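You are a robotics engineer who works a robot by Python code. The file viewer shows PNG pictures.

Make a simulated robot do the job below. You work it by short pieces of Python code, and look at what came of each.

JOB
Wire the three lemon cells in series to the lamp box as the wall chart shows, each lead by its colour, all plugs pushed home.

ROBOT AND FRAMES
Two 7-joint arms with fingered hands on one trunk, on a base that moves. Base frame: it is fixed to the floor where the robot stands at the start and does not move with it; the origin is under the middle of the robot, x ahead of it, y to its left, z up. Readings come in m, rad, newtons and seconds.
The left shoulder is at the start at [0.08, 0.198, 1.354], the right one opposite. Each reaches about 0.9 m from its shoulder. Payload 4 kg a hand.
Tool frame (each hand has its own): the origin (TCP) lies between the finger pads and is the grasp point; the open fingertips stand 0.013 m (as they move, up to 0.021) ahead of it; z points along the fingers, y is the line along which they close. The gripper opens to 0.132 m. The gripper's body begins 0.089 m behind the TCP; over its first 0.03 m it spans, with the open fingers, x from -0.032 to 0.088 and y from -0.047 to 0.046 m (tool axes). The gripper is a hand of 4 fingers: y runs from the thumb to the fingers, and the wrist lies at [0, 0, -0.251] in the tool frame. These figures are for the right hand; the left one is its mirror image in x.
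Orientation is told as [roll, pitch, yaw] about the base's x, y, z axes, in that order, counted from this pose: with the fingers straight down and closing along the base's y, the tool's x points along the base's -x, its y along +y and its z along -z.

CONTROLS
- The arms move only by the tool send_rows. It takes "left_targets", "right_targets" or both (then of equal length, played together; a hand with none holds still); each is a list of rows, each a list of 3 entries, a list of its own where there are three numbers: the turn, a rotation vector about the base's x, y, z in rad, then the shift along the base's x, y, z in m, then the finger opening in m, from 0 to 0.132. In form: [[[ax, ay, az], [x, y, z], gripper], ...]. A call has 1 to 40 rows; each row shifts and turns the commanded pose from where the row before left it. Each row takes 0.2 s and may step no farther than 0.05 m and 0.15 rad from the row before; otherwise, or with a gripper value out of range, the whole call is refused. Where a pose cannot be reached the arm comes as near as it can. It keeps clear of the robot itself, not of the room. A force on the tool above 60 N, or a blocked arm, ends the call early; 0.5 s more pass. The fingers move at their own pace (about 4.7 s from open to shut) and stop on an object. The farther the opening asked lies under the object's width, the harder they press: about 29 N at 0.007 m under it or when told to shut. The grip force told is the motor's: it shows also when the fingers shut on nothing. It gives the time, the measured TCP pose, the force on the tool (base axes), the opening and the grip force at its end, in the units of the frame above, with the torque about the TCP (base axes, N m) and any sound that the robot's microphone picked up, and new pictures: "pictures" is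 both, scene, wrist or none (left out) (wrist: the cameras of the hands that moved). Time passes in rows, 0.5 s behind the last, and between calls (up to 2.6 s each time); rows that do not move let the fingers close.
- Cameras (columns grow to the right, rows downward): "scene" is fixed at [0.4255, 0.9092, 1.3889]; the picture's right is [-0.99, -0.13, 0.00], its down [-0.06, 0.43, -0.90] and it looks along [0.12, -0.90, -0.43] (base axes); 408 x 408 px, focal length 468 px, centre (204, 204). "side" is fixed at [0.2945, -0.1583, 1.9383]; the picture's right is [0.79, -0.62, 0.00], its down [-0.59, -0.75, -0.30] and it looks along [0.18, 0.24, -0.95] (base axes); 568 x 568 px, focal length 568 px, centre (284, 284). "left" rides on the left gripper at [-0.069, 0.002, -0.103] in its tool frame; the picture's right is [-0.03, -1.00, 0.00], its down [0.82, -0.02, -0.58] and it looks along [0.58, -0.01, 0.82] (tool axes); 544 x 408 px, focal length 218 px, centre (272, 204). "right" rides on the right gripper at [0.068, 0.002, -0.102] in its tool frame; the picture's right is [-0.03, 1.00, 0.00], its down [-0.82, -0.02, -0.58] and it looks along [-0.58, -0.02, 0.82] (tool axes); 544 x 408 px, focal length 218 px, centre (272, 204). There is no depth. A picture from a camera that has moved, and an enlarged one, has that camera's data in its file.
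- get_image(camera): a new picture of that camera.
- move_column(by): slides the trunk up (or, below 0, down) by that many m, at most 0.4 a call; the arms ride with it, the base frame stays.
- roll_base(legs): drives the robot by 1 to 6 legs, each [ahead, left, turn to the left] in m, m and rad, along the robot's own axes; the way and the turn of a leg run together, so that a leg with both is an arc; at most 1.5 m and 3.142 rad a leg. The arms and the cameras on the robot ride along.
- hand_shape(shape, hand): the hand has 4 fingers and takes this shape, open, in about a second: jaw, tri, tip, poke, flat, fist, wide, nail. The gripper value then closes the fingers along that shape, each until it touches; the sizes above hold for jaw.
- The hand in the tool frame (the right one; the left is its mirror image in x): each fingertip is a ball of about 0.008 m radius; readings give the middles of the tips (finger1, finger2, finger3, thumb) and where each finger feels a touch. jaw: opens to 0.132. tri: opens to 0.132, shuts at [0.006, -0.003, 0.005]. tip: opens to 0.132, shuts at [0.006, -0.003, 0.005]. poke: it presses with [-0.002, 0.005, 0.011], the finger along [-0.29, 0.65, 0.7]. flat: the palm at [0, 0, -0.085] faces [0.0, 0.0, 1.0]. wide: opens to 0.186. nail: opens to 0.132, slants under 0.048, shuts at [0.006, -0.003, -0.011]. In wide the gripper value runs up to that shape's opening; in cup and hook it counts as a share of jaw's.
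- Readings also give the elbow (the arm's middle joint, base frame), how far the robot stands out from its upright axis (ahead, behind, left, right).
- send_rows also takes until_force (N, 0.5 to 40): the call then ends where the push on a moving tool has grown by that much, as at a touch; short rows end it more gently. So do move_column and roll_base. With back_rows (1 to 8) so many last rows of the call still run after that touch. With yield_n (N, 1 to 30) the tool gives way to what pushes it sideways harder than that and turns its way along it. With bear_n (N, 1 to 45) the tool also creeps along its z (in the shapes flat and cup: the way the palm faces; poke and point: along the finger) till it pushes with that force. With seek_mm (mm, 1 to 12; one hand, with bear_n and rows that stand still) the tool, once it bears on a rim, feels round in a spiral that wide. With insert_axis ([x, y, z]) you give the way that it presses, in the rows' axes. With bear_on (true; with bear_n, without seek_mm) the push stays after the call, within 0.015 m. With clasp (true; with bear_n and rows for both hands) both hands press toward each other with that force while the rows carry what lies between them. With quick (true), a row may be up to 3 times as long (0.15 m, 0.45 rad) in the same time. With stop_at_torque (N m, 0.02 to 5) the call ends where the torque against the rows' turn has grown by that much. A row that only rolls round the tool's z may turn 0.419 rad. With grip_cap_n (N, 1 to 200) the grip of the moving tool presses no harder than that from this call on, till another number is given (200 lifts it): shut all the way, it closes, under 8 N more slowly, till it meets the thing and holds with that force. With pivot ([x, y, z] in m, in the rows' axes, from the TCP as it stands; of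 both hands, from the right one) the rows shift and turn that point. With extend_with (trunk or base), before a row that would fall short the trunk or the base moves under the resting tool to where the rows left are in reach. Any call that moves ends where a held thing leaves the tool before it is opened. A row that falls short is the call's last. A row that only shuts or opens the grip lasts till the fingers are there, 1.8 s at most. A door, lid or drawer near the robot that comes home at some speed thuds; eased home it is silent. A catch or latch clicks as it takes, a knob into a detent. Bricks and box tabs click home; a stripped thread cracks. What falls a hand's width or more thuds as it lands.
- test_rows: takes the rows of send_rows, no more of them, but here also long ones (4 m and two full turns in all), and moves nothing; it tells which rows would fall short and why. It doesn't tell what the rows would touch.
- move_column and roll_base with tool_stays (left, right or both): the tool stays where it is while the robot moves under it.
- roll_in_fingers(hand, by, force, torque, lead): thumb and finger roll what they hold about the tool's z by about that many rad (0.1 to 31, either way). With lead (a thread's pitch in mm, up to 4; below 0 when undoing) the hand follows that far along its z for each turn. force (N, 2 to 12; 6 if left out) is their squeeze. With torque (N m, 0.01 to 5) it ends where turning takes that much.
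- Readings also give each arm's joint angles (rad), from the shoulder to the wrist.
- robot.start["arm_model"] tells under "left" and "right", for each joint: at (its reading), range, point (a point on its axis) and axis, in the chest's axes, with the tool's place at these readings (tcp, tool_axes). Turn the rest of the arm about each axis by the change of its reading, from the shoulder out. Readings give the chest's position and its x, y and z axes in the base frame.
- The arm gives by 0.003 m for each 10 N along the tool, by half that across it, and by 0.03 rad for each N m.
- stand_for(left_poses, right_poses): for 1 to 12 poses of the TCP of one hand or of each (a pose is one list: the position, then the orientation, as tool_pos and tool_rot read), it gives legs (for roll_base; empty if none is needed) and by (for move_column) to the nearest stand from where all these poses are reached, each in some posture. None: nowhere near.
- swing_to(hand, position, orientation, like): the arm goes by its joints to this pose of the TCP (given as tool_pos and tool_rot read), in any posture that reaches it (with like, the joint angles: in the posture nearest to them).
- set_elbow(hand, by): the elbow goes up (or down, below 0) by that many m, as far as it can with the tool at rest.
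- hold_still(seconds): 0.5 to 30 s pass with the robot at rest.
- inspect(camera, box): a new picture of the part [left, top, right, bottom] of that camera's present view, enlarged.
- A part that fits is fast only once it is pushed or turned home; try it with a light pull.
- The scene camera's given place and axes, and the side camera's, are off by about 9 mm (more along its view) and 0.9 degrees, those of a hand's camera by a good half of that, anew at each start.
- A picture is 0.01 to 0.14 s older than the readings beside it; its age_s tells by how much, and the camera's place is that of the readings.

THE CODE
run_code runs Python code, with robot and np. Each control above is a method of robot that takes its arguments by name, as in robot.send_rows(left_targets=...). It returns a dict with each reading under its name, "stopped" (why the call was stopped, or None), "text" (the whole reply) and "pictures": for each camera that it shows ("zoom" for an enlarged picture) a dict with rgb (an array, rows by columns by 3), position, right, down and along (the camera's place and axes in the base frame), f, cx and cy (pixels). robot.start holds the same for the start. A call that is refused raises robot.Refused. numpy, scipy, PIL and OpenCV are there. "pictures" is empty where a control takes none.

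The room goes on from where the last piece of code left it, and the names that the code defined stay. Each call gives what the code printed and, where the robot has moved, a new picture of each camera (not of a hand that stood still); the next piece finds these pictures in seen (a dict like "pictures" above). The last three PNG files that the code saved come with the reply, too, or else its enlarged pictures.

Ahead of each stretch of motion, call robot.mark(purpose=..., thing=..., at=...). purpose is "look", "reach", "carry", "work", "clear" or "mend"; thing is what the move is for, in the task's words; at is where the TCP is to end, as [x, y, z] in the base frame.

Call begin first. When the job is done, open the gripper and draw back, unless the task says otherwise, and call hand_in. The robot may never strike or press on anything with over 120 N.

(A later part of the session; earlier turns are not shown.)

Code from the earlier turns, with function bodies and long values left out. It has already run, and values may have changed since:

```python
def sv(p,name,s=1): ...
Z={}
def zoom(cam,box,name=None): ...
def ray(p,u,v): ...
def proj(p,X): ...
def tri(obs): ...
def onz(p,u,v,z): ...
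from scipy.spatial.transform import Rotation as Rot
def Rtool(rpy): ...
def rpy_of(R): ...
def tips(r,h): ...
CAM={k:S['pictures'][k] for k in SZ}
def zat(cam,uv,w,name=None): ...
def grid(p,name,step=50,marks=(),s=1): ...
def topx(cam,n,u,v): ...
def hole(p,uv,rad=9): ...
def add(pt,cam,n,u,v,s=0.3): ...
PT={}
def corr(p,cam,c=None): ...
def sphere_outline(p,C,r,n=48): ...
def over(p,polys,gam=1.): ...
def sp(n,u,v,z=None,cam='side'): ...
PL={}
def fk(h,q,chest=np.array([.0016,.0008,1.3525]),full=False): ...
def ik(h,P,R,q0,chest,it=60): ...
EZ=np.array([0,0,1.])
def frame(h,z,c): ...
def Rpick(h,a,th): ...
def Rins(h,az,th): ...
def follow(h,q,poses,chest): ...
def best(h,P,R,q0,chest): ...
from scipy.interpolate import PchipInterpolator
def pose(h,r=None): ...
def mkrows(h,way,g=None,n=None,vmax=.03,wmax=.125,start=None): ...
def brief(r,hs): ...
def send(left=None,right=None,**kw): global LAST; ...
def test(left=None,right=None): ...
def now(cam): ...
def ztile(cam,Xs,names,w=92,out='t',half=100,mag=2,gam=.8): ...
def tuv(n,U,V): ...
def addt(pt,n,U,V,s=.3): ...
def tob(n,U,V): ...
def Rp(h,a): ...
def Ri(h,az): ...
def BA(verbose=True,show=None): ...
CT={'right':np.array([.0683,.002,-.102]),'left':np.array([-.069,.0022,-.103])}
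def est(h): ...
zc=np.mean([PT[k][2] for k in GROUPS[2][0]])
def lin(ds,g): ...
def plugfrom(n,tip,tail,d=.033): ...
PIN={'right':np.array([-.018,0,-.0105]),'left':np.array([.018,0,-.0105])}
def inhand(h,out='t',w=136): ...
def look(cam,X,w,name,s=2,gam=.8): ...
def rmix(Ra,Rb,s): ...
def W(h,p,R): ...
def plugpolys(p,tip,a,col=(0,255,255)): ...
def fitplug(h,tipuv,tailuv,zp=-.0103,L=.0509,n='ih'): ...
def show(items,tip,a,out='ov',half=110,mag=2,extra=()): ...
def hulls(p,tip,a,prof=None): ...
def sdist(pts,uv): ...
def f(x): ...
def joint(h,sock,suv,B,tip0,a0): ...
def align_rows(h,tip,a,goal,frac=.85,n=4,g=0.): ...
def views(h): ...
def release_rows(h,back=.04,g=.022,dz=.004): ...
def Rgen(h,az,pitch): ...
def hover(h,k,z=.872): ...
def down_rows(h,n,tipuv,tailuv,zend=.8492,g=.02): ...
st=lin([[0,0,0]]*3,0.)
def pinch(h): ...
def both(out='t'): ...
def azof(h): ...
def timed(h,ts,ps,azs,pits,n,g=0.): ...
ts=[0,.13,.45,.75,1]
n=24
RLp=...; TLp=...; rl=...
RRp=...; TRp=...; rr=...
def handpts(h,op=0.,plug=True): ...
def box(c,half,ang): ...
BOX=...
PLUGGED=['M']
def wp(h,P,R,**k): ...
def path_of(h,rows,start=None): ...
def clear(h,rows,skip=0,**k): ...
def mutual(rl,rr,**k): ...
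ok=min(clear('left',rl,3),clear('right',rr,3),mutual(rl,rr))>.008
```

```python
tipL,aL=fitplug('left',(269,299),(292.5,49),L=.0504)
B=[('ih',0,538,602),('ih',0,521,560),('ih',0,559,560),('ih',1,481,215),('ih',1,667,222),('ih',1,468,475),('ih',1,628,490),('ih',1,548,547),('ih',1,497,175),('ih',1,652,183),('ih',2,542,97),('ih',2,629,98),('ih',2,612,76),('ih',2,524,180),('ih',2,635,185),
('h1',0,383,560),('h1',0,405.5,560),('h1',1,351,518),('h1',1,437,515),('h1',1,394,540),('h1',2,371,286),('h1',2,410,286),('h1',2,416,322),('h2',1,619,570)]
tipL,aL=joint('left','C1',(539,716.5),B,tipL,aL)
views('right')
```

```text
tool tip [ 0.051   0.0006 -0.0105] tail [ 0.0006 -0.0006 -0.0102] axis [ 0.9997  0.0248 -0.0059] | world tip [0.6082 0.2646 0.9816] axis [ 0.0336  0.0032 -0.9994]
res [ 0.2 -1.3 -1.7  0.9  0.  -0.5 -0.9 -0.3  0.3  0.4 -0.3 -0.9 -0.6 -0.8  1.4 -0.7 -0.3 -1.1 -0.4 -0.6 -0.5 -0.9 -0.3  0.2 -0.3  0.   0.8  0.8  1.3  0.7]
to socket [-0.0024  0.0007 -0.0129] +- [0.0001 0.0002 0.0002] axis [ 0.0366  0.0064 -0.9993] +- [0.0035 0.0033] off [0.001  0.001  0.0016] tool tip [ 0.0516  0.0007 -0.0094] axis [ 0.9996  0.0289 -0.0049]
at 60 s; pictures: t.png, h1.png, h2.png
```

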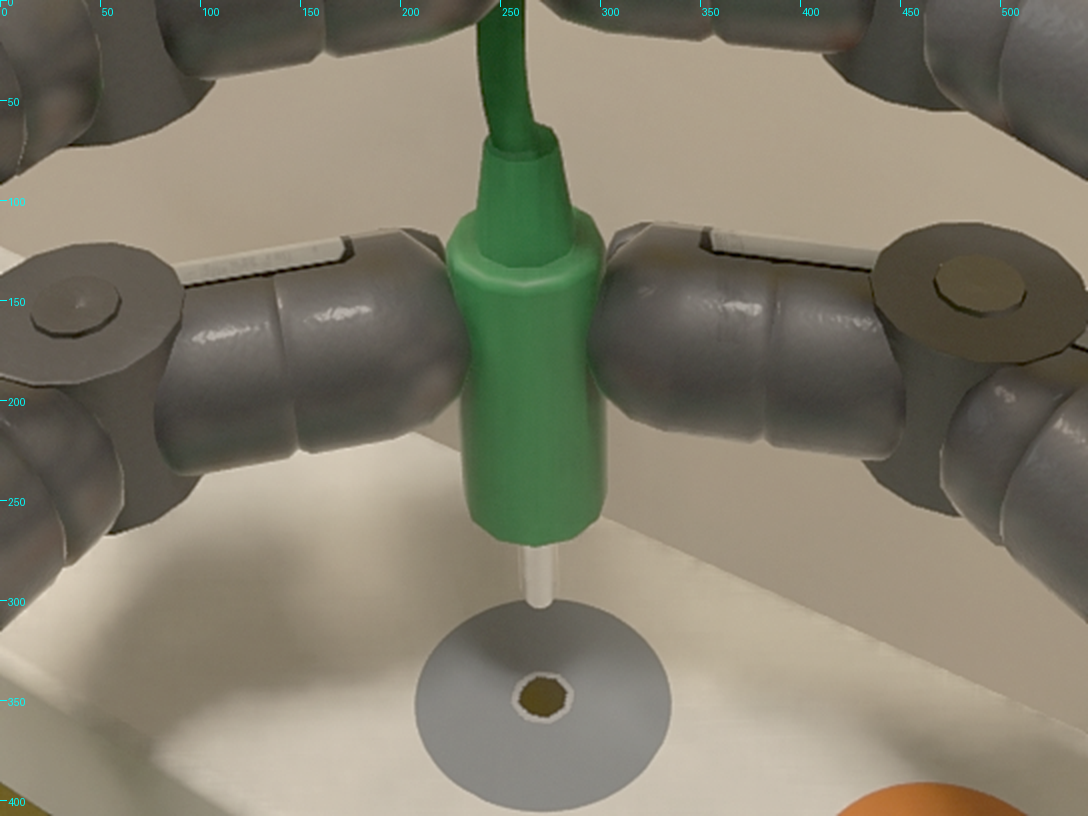

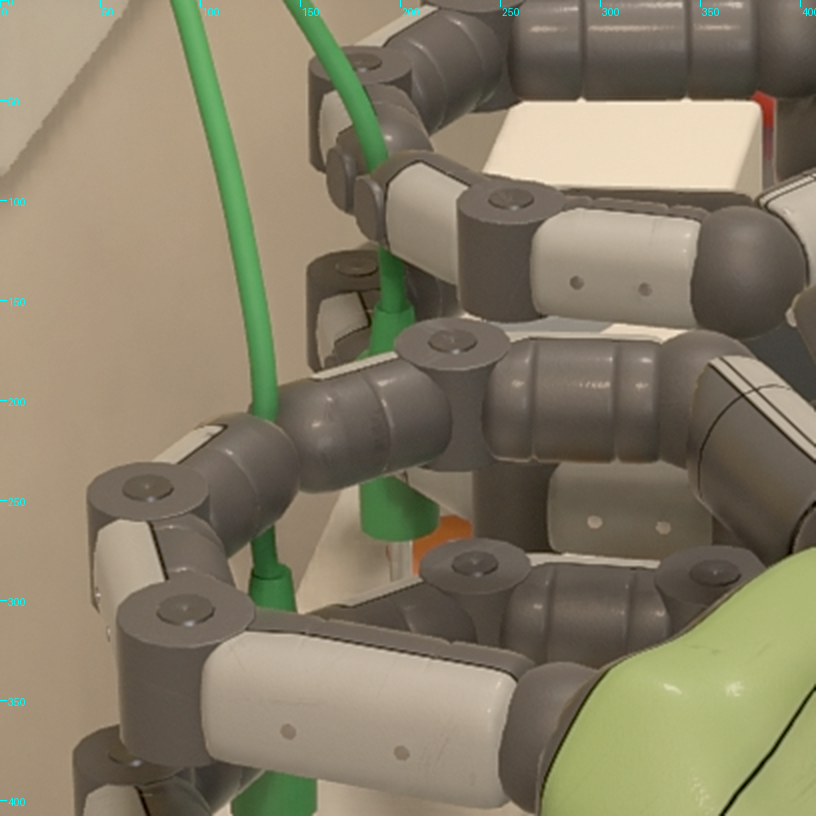

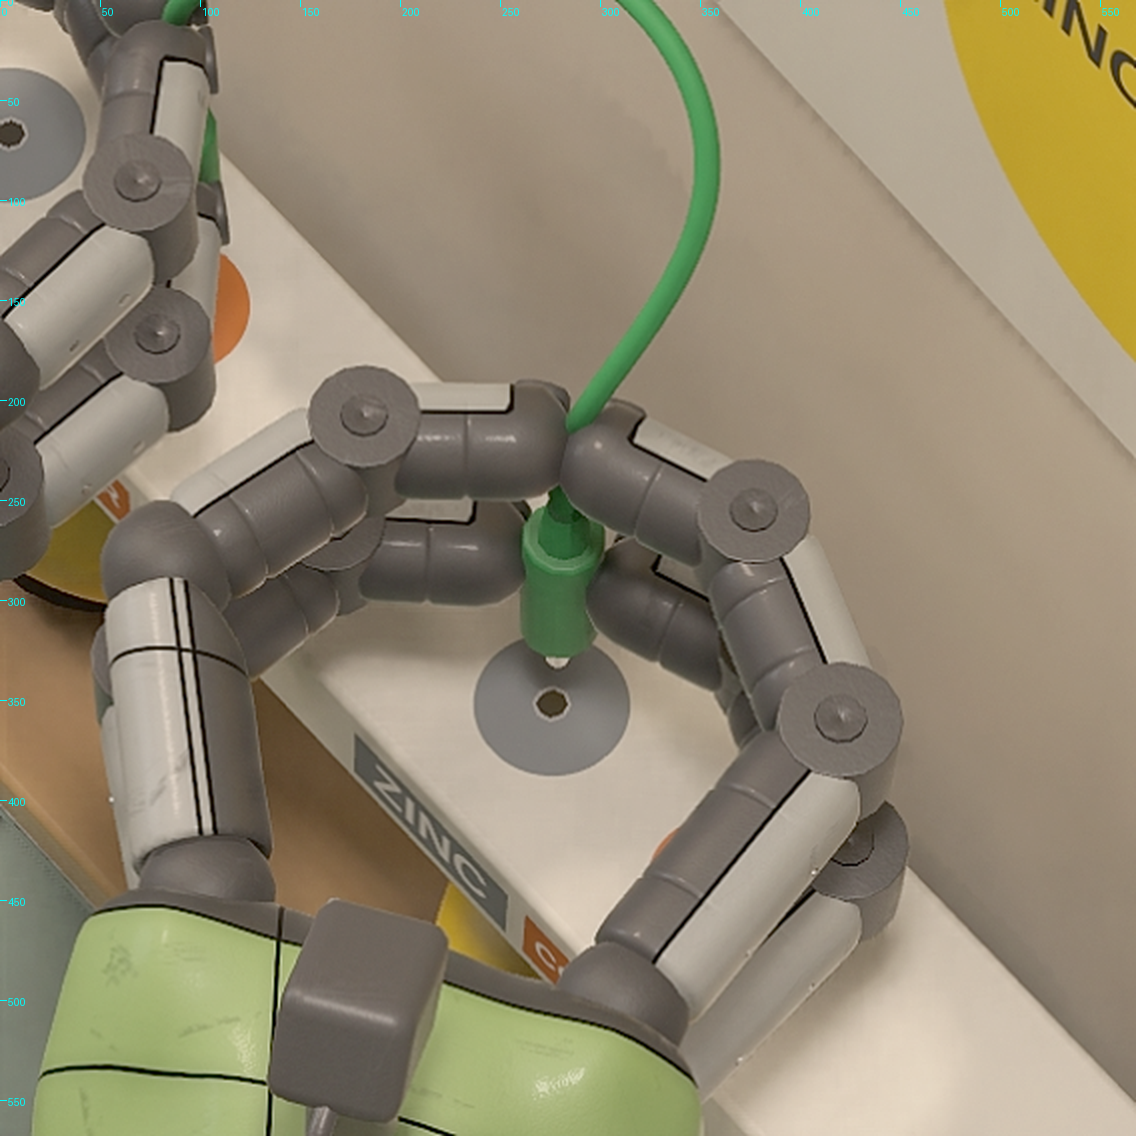

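```python
tipR,aR=fitplug('right',(269.5,302),(260.5,71),L=.0504)
B=[('ih',0,539,608),('ih',0,520,565),('ih',0,559,565),('ih',1,447,255),('ih',1,605,250),('ih',1,465,495),('ih',1,608,490),('ih',1,536,546),('ih',1,460,218),('ih',1,592,217),('ih',2,483,146),('ih',2,558,140),('ih',2,545,124),('ih',2,477,215),('ih',2,571,205),
('h1',0,388,560),('h1',0,411,560),('h1',1,361,520),('h1',1,438,515),('h1',1,399,541),('h1',2,378,310),('h1',2,414,308),('h2',1,523,555),('h2',1,604,548),('h2',1,522,625),('h2',1,557,658),('h2',1,594,632),('h2',0,557,667)]
tipR,aR=joint('right','Z2',(543,696.5),B,tipR,aR)
rl,P1=align_rows('left',tipL,aL,PT['C1']+[0,0,.003]);rr,P2=align_rows('right',tipR,aR,PT['Z2']+[0,0,.003])
robot.mark(purpose='work',thing="green plugs into lemon 1's COPPER and lemon 2's ZINC",at=(P1-EZ*.0165).round(3).tolist())
dn=lin([[0,0,-.0015]]*6,0.)
r=send(left=rl+dn,right=rr+dn,until_force=4)
print(P1,est('left')[0],P2,est('right')[0]);both()
```

```text
tool tip [-0.0526  0.0007 -0.0118] tail [-0.0022  0.0003 -0.0096] axis [-0.9991  0.0062 -0.0421] | world tip [0.6109 0.1766 0.9797] axis [-0.0012 -0.0111 -0.9999]
res [ 1.4  0.5  0.5  0.   0.3  0.2  0.5  0.3  1.   0.3  0.1 -0.2 -0.4  0.4  1.1  1.1 -0.4 -0.7 -1.1 -0.7 -1.   0.1 -1.  -0.8 -1.7 -0.  -2.7  0.5  0.2  0.4  1.3
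  0.5  0.6 -1.7]
to socket [-0.0013 -0.0009 -0.0118] +- [0.0001 0.0001 0.0002] axis [ 0.0193 -0.0013 -0.9998] +- [0.0035 0.0034] off [0.0016 0.0006 0.0007] tool tip [-0.0515  0.0009 -0.0118] axis [-0.9998  0.0101 -0.0197]
t 62.1 stopped: None
left pos [0.6148, 0.2603, 1.0149] rot [-2.172, -1.545, 1.649] F [0.5, 0.6, 2.6] T [0.02, 0.03, -0.02] open 0.0033 grip 5.0 
  tips [[-0.0189, 0.0057, -0.0111], [0.0171, 0.0116, -0.0122], [0.0184, -0.012, -0.0117], [-0.0175, -0.0068, -0.0112]] 
  q [0.538, -0.538, 1.386, 0.716, 1.937, -1.248, 0.349]
right pos [0.6188, 0.1799, 1.0163] rot [-2.813, 1.541, 0.942] F [-1.2, -0.4, 2.4] T [-0.03, 0.05, -0.01] open 0.0031 grip 4.7 
  tips [[0.0182, 0.0068, -0.0113], [-0.0177, 0.0124, -0.0119], [-0.0182, -0.0121, -0.0124], [0.0179, -0.0066, -0.0111]] 
  q [-0.613, -0.314, 1.189, 0.721, 0.374, 0.007, 1.203]
  > left_touch: [-, [0.018, 0.0065, -0.0107], [0.0184, -0.0055, -0.0104], -]
  > right_touch: [-, [-0.0192, 0.0071, -0.0114], [-0.0183, -0.0059, -0.0109], -]
  > left joints allow a turn about the tool's z of: [3.665, -2.793]
  > right joints allow a turn about the tool's z of: [4.189, -6.283]
[0.6151 0.2618 1.0225] [0.6143 0.2614 1.0149] [0.6186 0.1805 1.0237] [0.6187 0.181  1.0162]
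at 62 s; pictures: scene, right, left, side, t.png
```

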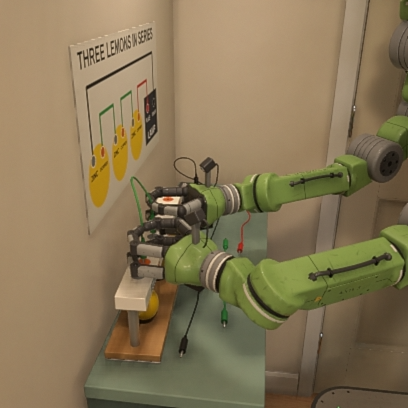

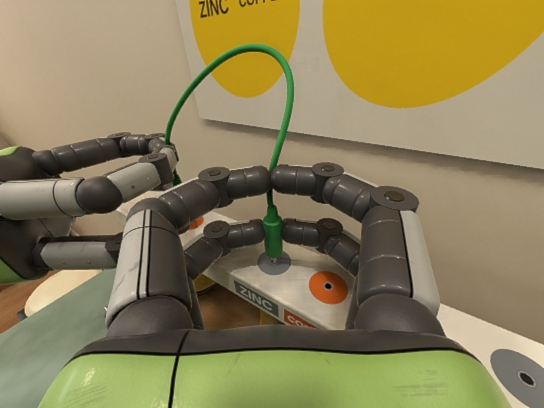

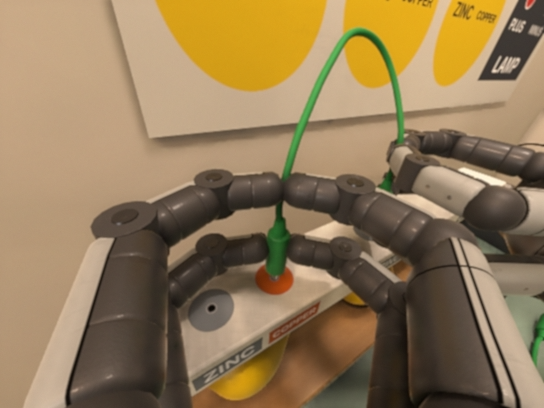

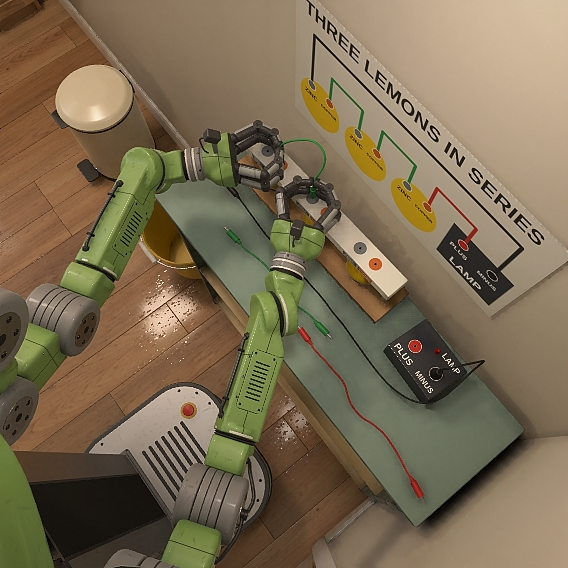

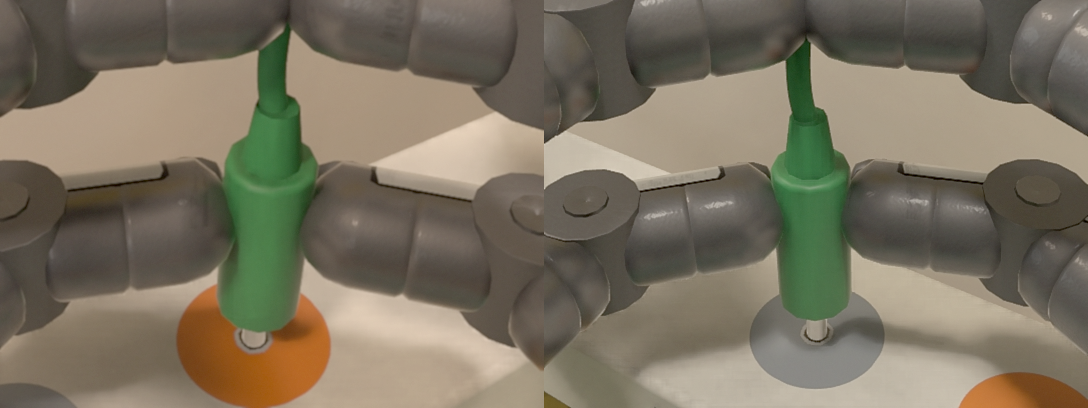

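```python
dn=lin([[0,0,0]]+[[0,0,-.00155]]*8,0.)
r=send(left=dn,right=dn,until_force=10,grip_cap_n=14)
print(est('left')[0]-P1,est('right')[0]-P2);both()
```

```text
t 64.4 stopped: None
left pos [0.6157, 0.2613, 1.0047] rot [-1.979, -1.546, 1.456] F [0.1, 0.0, 9.3] T [0.01, 0.04, -0.01] open 0.0014 grip 14.1 
  tips [[-0.0179, 0.0049, -0.0114], [0.0182, 0.0105, -0.0116], [0.0182, -0.011, -0.0117], [-0.0177, -0.0066, -0.0112]] 
  q [0.538, -0.518, 1.36, 0.7, 1.944, -1.248, 0.33]
right pos [0.6195, 0.1809, 1.0054] rot [-2.828, 1.539, 0.925] F [-0.4, -0.3, 7.9] T [-0.05, 0.07, 0.02] open 0.0016 grip 14.3 
  tips [[0.0178, 0.005, -0.0115], [-0.0179, 0.0096, -0.0121], [-0.0182, -0.0121, -0.0124], [0.0179, -0.0066, -0.0111]] 
  q [-0.611, -0.271, 1.077, 0.794, 0.372, 0.003, 1.208]
  > left_touch: [-, [0.0189, 0.0058, -0.0109], [0.0184, -0.0066, -0.0111], -]
  > right_touch: [-, [-0.0183, 0.0054, -0.0111], [-0.0179, -0.007, -0.0111], -]
  > left joints allow a turn about the tool's z of: [3.665, -2.793]
  > right joints allow a turn about the tool's z of: [4.189, -6.283]
  > heard: snap, snap
[-0.     -0.0008 -0.018 ] [ 0.0006  0.0003 -0.0179]
at 64 s; pictures: scene, right, left, side, t.png
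```

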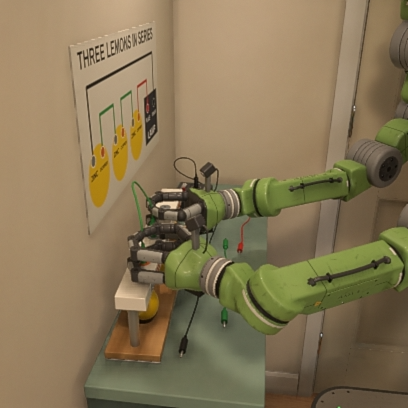

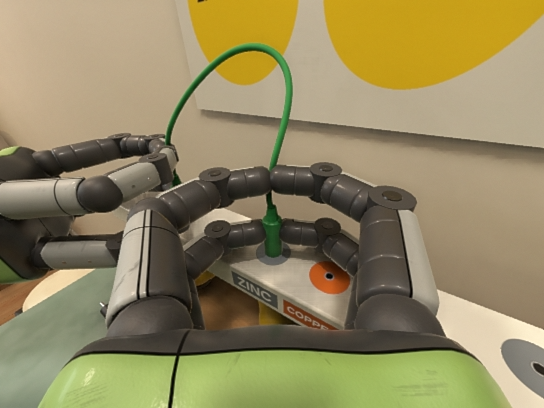

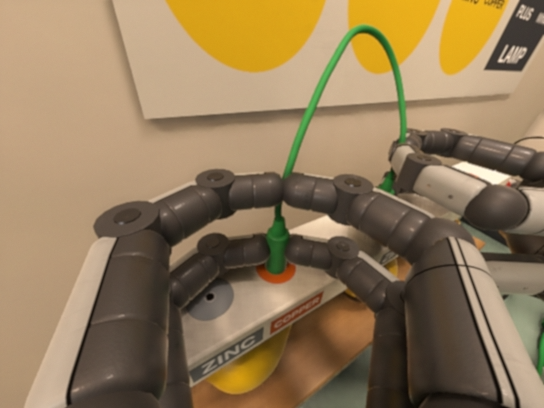

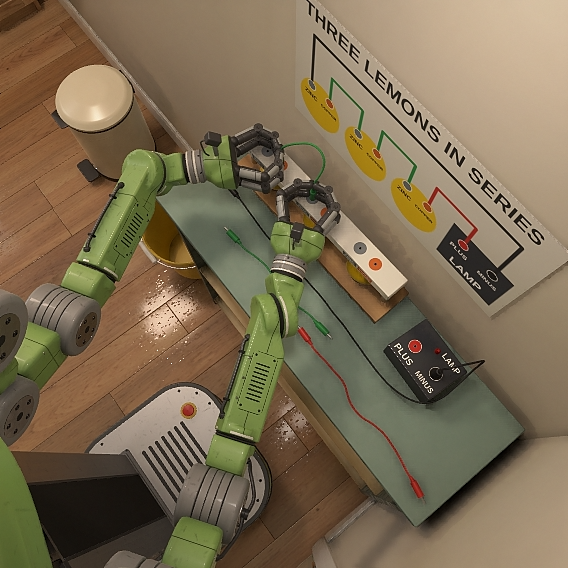

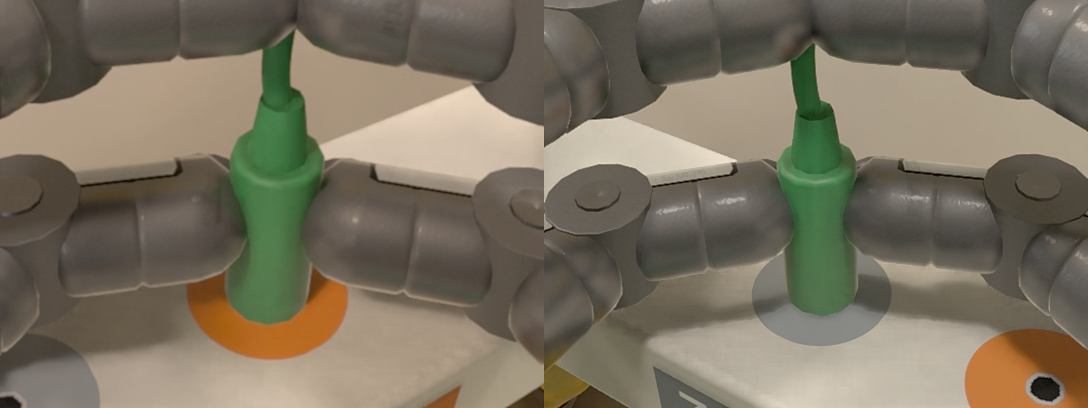

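```python
z0={h:est(h)[0][2] for h in('left','right')}
pull=lin([[0,0,.002],[0,0,.002],[0,0,.0012]]+[[0,0,0]]*3,0.)
r=send(left=pull,right=pull)
dz={h:est(h)[0][2]-z0[h] for h in z0};print(dz)
if max(dz.values())<.002:
    rl,Pe=release_rows('left',g=.02);rr,_=release_rows('right',g=.02)
    robot.mark(purpose='clear',thing="first green lead's plugs",at=Pe.round(3).tolist())
    r=send(left=rl,right=rr);PLUGGED+=['C1','Z2']
look('scene',PT['C1']+[0,-.04,.03],90,'h1')
look('side',np.array([.48,.12,.857]),190,'h2')
```

```text
t 65.6 stopped: None
left pos [0.6155, 0.2617, 1.0047] rot [-1.849, -1.543, 1.325] F [0.6, -1.0, -2.1] T [0.01, -0.04, 0.03] open 0.0014 grip 13.8 
  tips [[-0.0179, 0.0049, -0.0114], [0.0182, 0.0105, -0.0116], [0.0182, -0.011, -0.0117], [-0.0177, -0.0066, -0.0112]] 
  q [0.538, -0.531, 1.368, 0.71, 1.939, -1.248, 0.34]
right pos [0.6199, 0.181, 1.0057] rot [-2.763, 1.544, 0.987] F [-1.1, -0.3, 1.4] T [0.0, 0.02, -0.01] open 0.0016 grip 14.4 
  tips [[0.0178, 0.005, -0.0115], [-0.0179, 0.0096, -0.0121], [-0.0182, -0.0121, -0.0124], [0.0179, -0.0066, -0.0111]] 
  q [-0.611, -0.291, 1.115, 0.77, 0.374, 0.003, 1.206]
  > left_mean force: [0.27, 0.07, -1.27]
  > left_touch: [-, [0.0188, 0.0053, -0.0106], [0.0183, -0.0059, -0.0108], -]
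  > right_mean force: [-0.8, 0.16, 1.56]
  > right_touch: [-, [-0.0182, 0.0051, -0.0107], [-0.0181, -0.0076, -0.0106], -]
  > left joints allow a turn about the tool's z of: [3.665, -2.793]
  > right joints allow a turn about the tool's z of: [4.189, -6.283]
{'left': np.float64(-5.6702707976752365e-05), 'right': np.float64(0.0004225105984947408)}
t 68.7 stopped: None
left pos [0.5819, 0.2816, 1.0071] rot [-1.842, -1.543, 1.318] F [0.4, 0.6, 0.1] T [-0.05, 0.0, 0.01] open 0.0211 grip 0.0 
  tips [[-0.0181, 0.0178, -0.0104], [0.0177, 0.0183, -0.0118], [0.0178, -0.0181, -0.0116], [-0.0179, -0.0178, -0.0113]] 
  q [0.637, -0.621, 1.405, 0.771, 1.974, -1.37, 0.393]
right pos [0.5866, 0.1567, 1.0095] rot [-2.785, 1.544, 0.968] F [-0.2, 0.4, -0.9] T [0.01, -0.03, -0.02] open 0.0206 grip 0.1 
  tips [[0.0179, 0.018, -0.0105], [-0.0181, 0.0176, -0.0106], [-0.0181, -0.0174, -0.0112], [0.0178, -0.0192, -0.0099]] 
  q [-0.611, -0.504, 1.253, 0.846, 0.38, 0.003, 1.197]
  > left joints allow a turn about the tool's z of: [3.665, -2.618]
  > right joints allow a turn about the tool's z of: [4.189, -6.283]
at 69 s; pictures: scene, right, left, side, h1.png, h2.png
```

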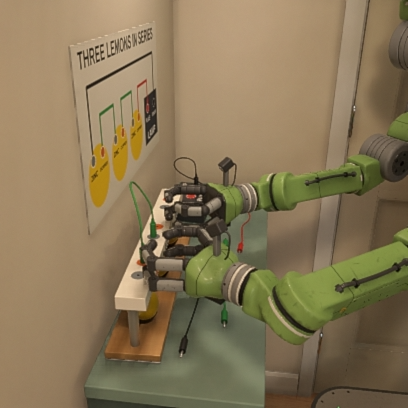

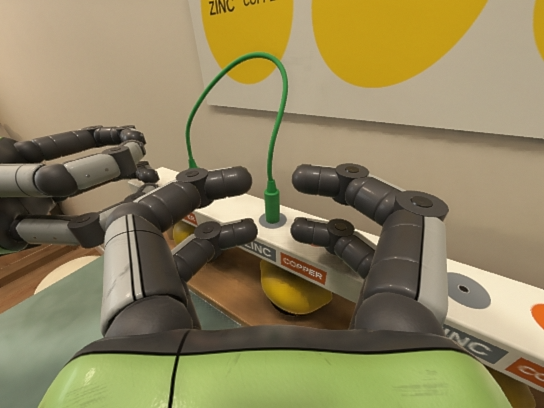

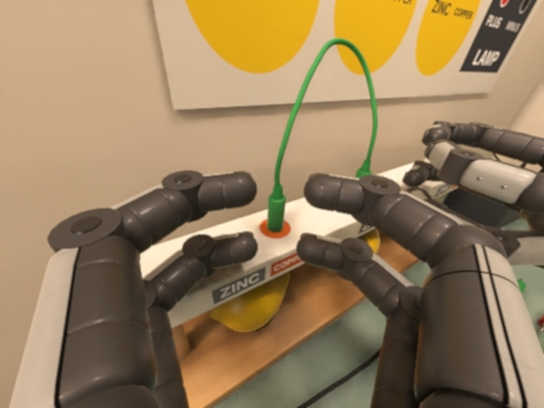

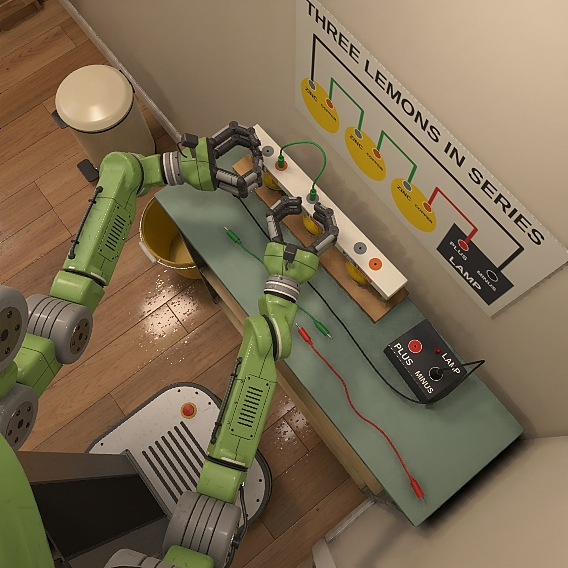

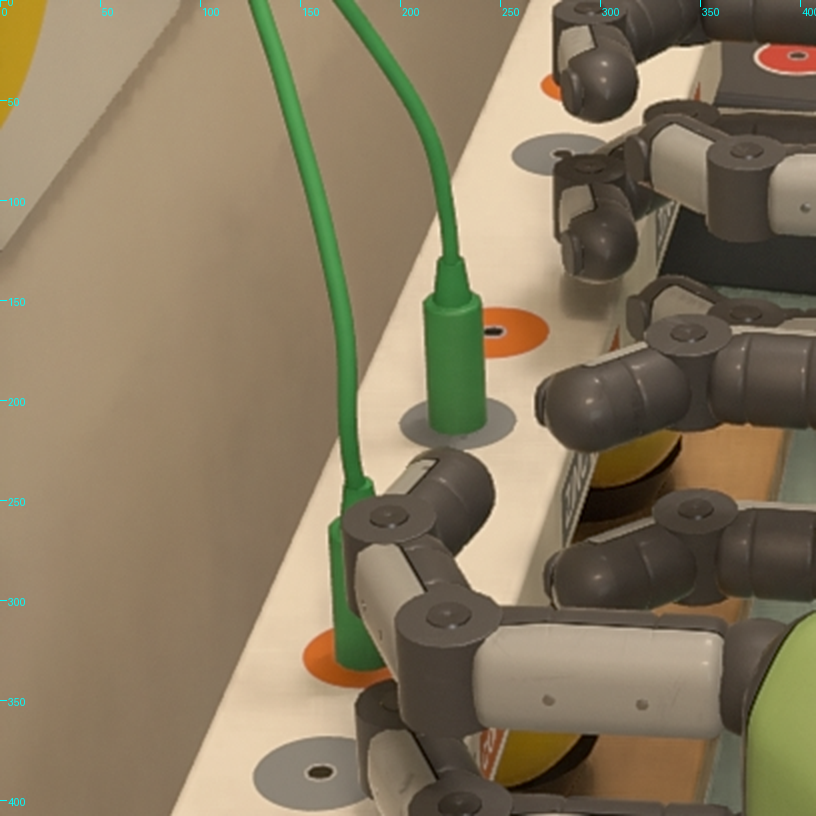

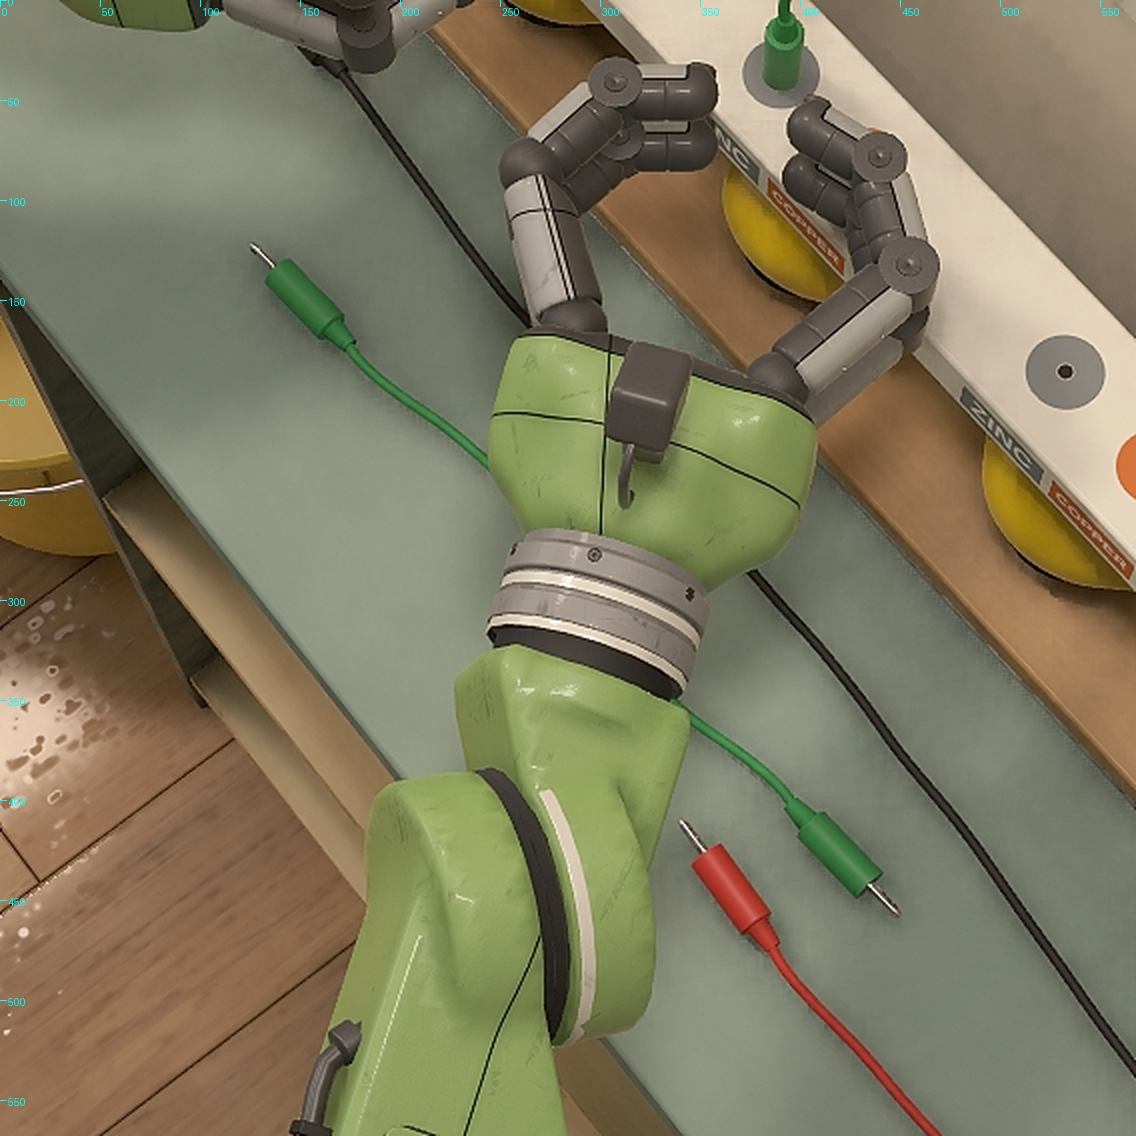

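```python
def plugside(n,tip,tail,s=2,cam='side'):
    tp=sp(n,tip[0]/s,tip[1]/s,cam=cam);T=sp(n,tail[0]/s,tail[1]/s,cam=cam);a=tp-T;L=np.linalg.norm(a);a/=L;c=(tp+T)/2-a*.0075
    print('len %.4f'%L,'pinch',c,'ang %.1f'%np.degrees(np.arctan2(a[1],a[0])));return c,a
PL['g2A']=plugside('h2',(252,245),(347,343));PL['g2B']=plugside('h2',(899,914),(793,804));PL['rA']=plugside('h2',(682,822),(772,946))
def azp(k): a=-PL[k][1];return np.degrees(np.arctan2(a[1],a[0]))
def azpit(h):
    z=pose(h)[1][:,2];return np.degrees(np.arctan2(z[1],z[0])),np.degrees(-np.arcsin(z[2]))
HZ=.8825
def hp(k): c=PL[k][0].copy();c[2]=HZ;return c
ts=[0,.3,.7,1];n=20
a0,p0=azpit('left');rl,T,_=timed('left',ts,[[.52,.275,.985],[.475,.25,.93],hp('g2A')],[a0,-48,-76,azp('g2A')],[p0,22,66,90],n,.02)
a0,p0=azpit('right');rr,_,_=timed('right',ts,[[.54,.105,.992],[.50,.055,.965],[.49,.04,.945]],[a0,47,66,78],[p0,13,40,55],n,.02)
ok=min(clear('left',rl,op=.006,plug=False),clear('right',rr,op=.006,plug=False),mutual(rl,rr,op=.006,plug=False))>.005
if ok and 'every row' in test(left=rl,right=rr):
    robot.mark(purpose='reach',thing="second green lead's left plug",at=T[-1].round(3).tolist())
    r=send(left=rl,right=rr)
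    c,a=PL['g2A'];ztile('left',[c+a*.004],['pleft'],w=136,half=170,mag=2,gam=.6,out='pleft')
```

```text
len 0.0489 pinch [0.4693 0.2458 0.8573] ang 94.7
len 0.0493 pinch [ 0.4896 -0.0057  0.8573] ang -85.5
len 0.0497 pinch [ 0.4546 -0.0033  0.8573] ang 86.9
left max rot 0.139 max step 0.015
right max rot 0.085 max step 0.011
left clear {'bar': (0.0084, 0), 'table': (0.0245, 20), 'C1': (0.0318, 0)}
right clear {'bar': (0.0105, 0), 'Z2': (0.0319, 0)}
mutual [0.054 0.057 0.064 0.071 0.078 0.084 0.089 0.093 0.096 0.099 0.102 0.105 0.108 0.112 0.104 0.092 0.081 0.07  0.06  0.054 0.052]
TEST every row is in reach
left fingertips at the last pose, as now bent (base frame): [[0.49, 0.211, 0.884], [0.487, 0.247, 0.884], [0.451, 0.245, 0.884], [0.454, 0.209, 0.884]]
right fingertips at the last pose, as now bent (base frame): [[0.514, 0.064, 0.966], [0.508, 0.035, 0.946], [0.473, 0.043, 0.946], [0.478, 0.073, 0.966]]
t 73.2 stopped: None
left pos [0.4702, 0.2279, 0.8732] rot [-0.003, 0.001, -1.495] F [-0.7, 0.4, -0.1] T [0.01, -0.01, 0.03] open 0.0211 grip 0.2 
  tips [[-0.0181, 0.0178, -0.0104], [0.0177, 0.0183, -0.0118], [0.0178, -0.0181, -0.0116], [-0.0179, -0.0178, -0.0113]] 
  q [0.075, -0.454, 1.482, 0.852, 0.913, -2.405, 0.913]
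right pos [0.495, 0.0604, 0.9469] rot [0.005, 0.615, -1.776] F [-0.1, -0.1, 0.2] T [0.01, 0.03, 0.01] open 0.0206 grip 0.0 
  tips [[0.0179, 0.018, -0.0105], [-0.0181, 0.0176, -0.0106], [-0.0181, -0.0174, -0.0112], [0.0178, -0.0192, -0.0099]] 
  q [-0.295, -0.386, 1.48, 0.86, 1.173, -1.97, 1.264]
  > left joints allow a turn about the tool's z of: [4.189, -2.094]
  > right joints allow a turn about the tool's z of: [1.745, -4.712]
at 73 s; pictures: scene, right, left, side, pleft.png
```

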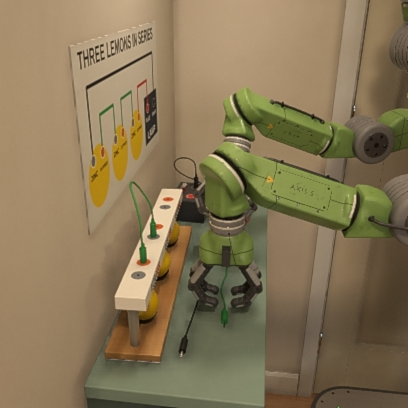

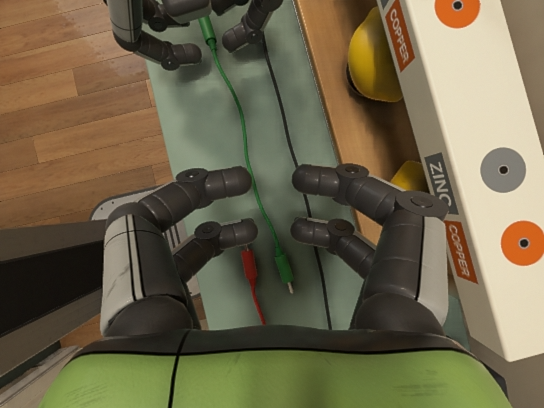

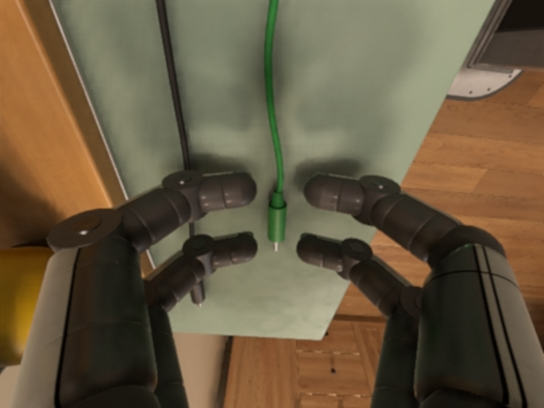

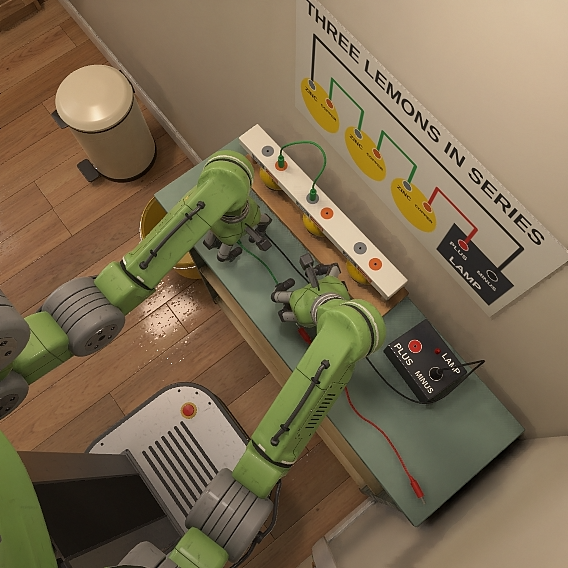

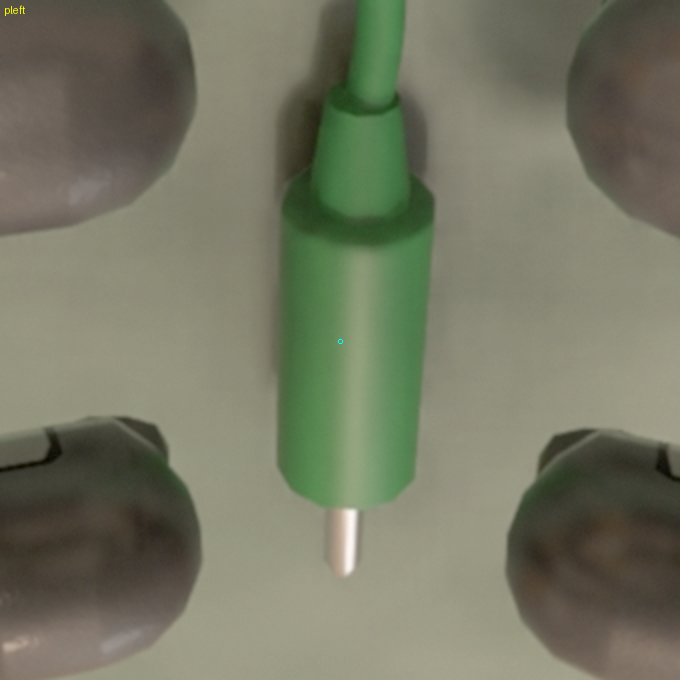

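```python
def grasp(h,rows):
    send(**{h:rows},until_force=4)
    r=send(**{h:lin([[0,0,0]]*2,rows[-1][2])},bear_n=3)
    if est(h)[0][2]>.8497: print('NOT DOWN');return False
    r=send(**{h:lin([[0,0,0]]*2,0.)},bear_n=3,grip_cap_n=5);return True
grasp('left',down_rows('left','pleft',(342.5,575),(363.5,99),zend=.8485))
both()
```

```text
len 0.0504 pinch [0.4684 0.2442 0.8573] ang 94.8
left d [-0.0003 -0.001  -0.0242] rv [-0.0008 -0.0031  0.0088]
t 74.7 stopped: None
left pos [0.47, 0.2267, 0.8505] rot [0.005, 0.001, -1.484] F [-0.9, 0.2, 0.2] T [0.01, 0.0, -0.02] open 0.0211 grip 0.1 
  tips [[-0.0181, 0.0178, -0.0104], [0.0177, 0.0183, -0.0118], [0.0178, -0.0181, -0.0116], [-0.0179, -0.0178, -0.0113]] 
  q [0.073, -0.454, 1.407, 0.887, 0.853, -2.32, 0.864]
  > left joints allow a turn about the tool's z of: [4.189, -2.269]
t 75.5 stopped: None
left pos [0.4706, 0.2267, 0.8464] rot [0.005, 0.001, -1.484] F [0.9, 1.5, 2.2] T [0.02, 0.0, -0.01] open 0.0211 grip 0.0 
  tips [[-0.0181, 0.0178, -0.0104], [0.0177, 0.0183, -0.0118], [0.0178, -0.0181, -0.0116], [-0.0179, -0.0178, -0.0113]] 
  q [0.073, -0.45, 1.398, 0.887, 0.846, -2.309, 0.859]
  > left_mean force: [-0.02, 0.18, 0.4]
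  > left_touch: [-, -, [0.0186, -0.0182, -0.0027], [-0.0177, -0.0176, -0.0031]]
  > right_mean force: [-0.12, 0.13, -0.23]
  > left joints allow a turn about the tool's z of: [4.189, -2.269]
t 77.5 stopped: None
left pos [0.4708, 0.2266, 0.8466] rot [0.005, -0.001, -1.484] F [0.1, 0.2, 0.9] T [-0.07, -0.05, -0.03] open 0.0033 grip 4.7 
  tips [[-0.0182, 0.0066, -0.0098], [0.0184, 0.0124, -0.0117], [0.018, -0.0115, -0.0117], [-0.0179, -0.0084, -0.0103]] 
  q [0.075, -0.45, 1.4, 0.885, 0.848, -2.309, 0.859]
  > left_mean force: [0.05, -0.84, 2.11]
  > left_touch: [[-0.018, 0.0061, -0.0029], [0.0174, 0.0066, -0.0117], [0.0191, -0.0063, -0.0104], [-0.0178, -0.008, -0.0031]]
  > right_mean force: [0.09, -0.15, -0.21]
  > left joints allow a turn about the tool's z of: [4.189, -2.269]
at 78 s; pictures: scene, left, side, t.png
```

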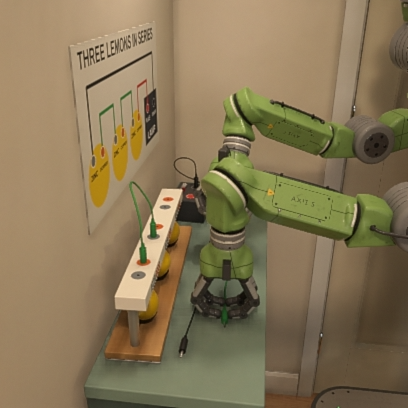

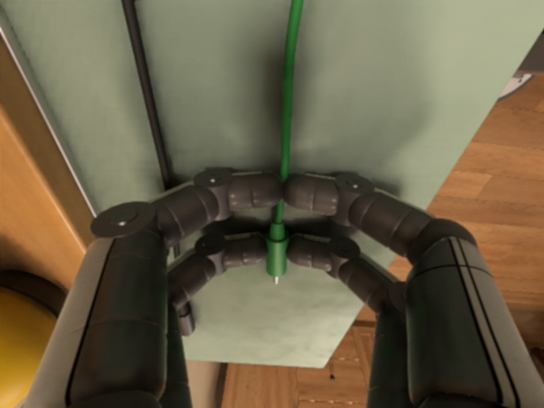

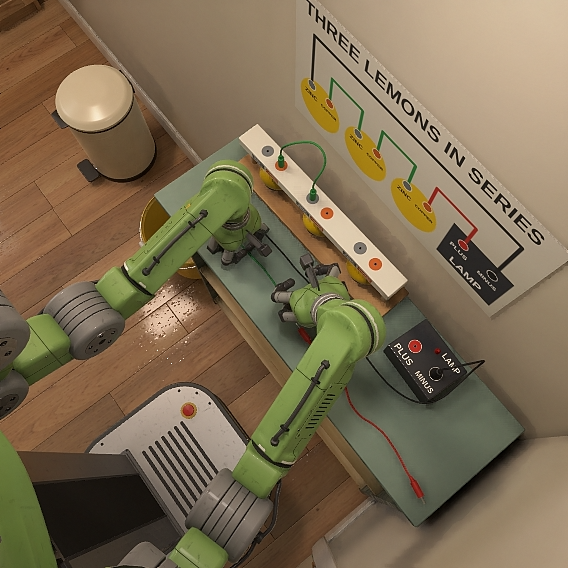

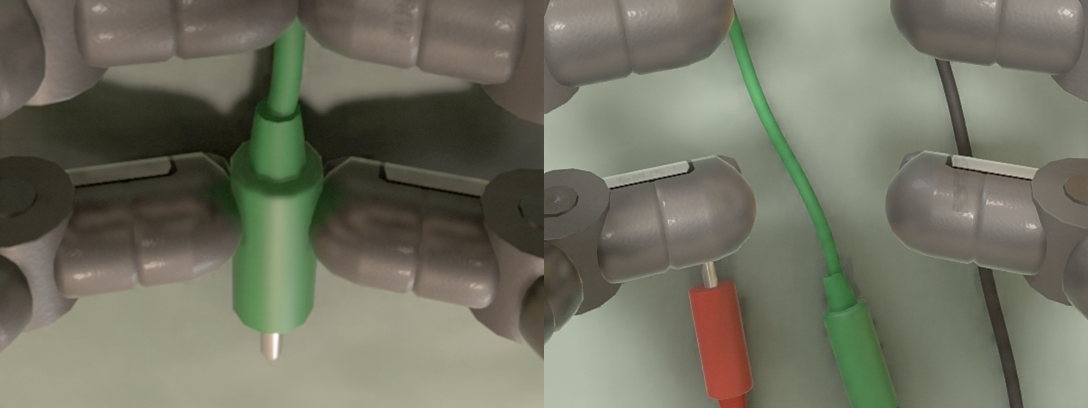

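```python
ts=[0,.3,1];n=11
al=azof('left');rl,T,_=timed('left',ts,[[.4685,.252,.872],[.463,.308,.876]],[al]*3,[90]*3,n,0.)
a0,p0=azpit('right');rr,T2,_=timed('right',ts,[[.489,.042,.935],[.485,.055,HZ+.002]],[a0,83,azp('g2B')],[p0,64,90],n,.02)
ok=min(clear('left',rl,3),clear('right',rr,op=.006,plug=False),mutual(rl,rr,op=.006,plug=False))>.005
if ok and 'every row' in test(left=rl,right=rr):
    robot.mark(purpose='reach',thing="second green lead's right plug, drawn clear of the red plug",at=T2[-1].round(3).tolist())
    r=send(left=rl,right=rr)
    ztile('right',[np.array([.485,.051,zc])],['pright'],w=136,half=170,mag=2,gam=.6,out='pright')
```

```text
left max rot 0.001 max step 0.011
right max rot 0.082 max step 0.011
left clear {'table': (0.012, 3)}
right clear {'bar': (0.0362, 5), 'table': (0.0265, 11), 'lemon1': (0.0383, 11), 'lemon2': (0.0335, 9)}
mutual [0.048 0.048 0.05  0.053 0.058 0.065 0.057 0.046 0.036 0.028 0.025 0.025]
TEST every row is in reach
left fingertips at the last pose, as now bent (base frame): [[0.472, 0.273, 0.875], [0.475, 0.309, 0.876], [0.451, 0.307, 0.876], [0.458, 0.272, 0.875]]
right fingertips at the last pose, as now bent (base frame): [[0.5, 0.091, 0.884], [0.503, 0.055, 0.885], [0.467, 0.053, 0.885], [0.463, 0.088, 0.883]]
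t 80.2 stopped: None
left pos [0.4659, 0.2921, 0.8636] rot [0.005, -0.001, -1.484] F [-0.6, -0.9, 0.0] T [0.0, -0.02, -0.03] open 0.0032 grip 4.9 
  tips [[-0.0182, 0.0066, -0.0098], [0.0184, 0.0124, -0.0117], [0.018, -0.0115, -0.0117], [-0.0179, -0.0084, -0.0103]] 
  q [0.237, -0.433, 1.435, 0.867, 0.892, -2.372, 0.737]
right pos [0.4836, 0.0724, 0.872] rot [-0.006, -0.006, -1.496] F [-0.6, 0.6, -0.2] T [0.0, 0.0, 0.0] open 0.0206 grip 0.1 
  tips [[0.0179, 0.018, -0.0105], [-0.0181, 0.0176, -0.0106], [-0.0181, -0.0174, -0.0112], [0.0178, -0.0192, -0.0099]] 
  q [-0.592, 0.045, 1.251, 0.489, 0.805, -2.246, 1.321]
  > left_touch: [-, [0.018, 0.0065, -0.0108], [0.0187, -0.0055, -0.0114], -]
  > left joints allow a turn about the tool's z of: [4.014, -2.269]
  > right joints allow a turn about the tool's z of: [1.745, -4.712]
at 80 s; pictures: scene, right, left, side, pright.png
```

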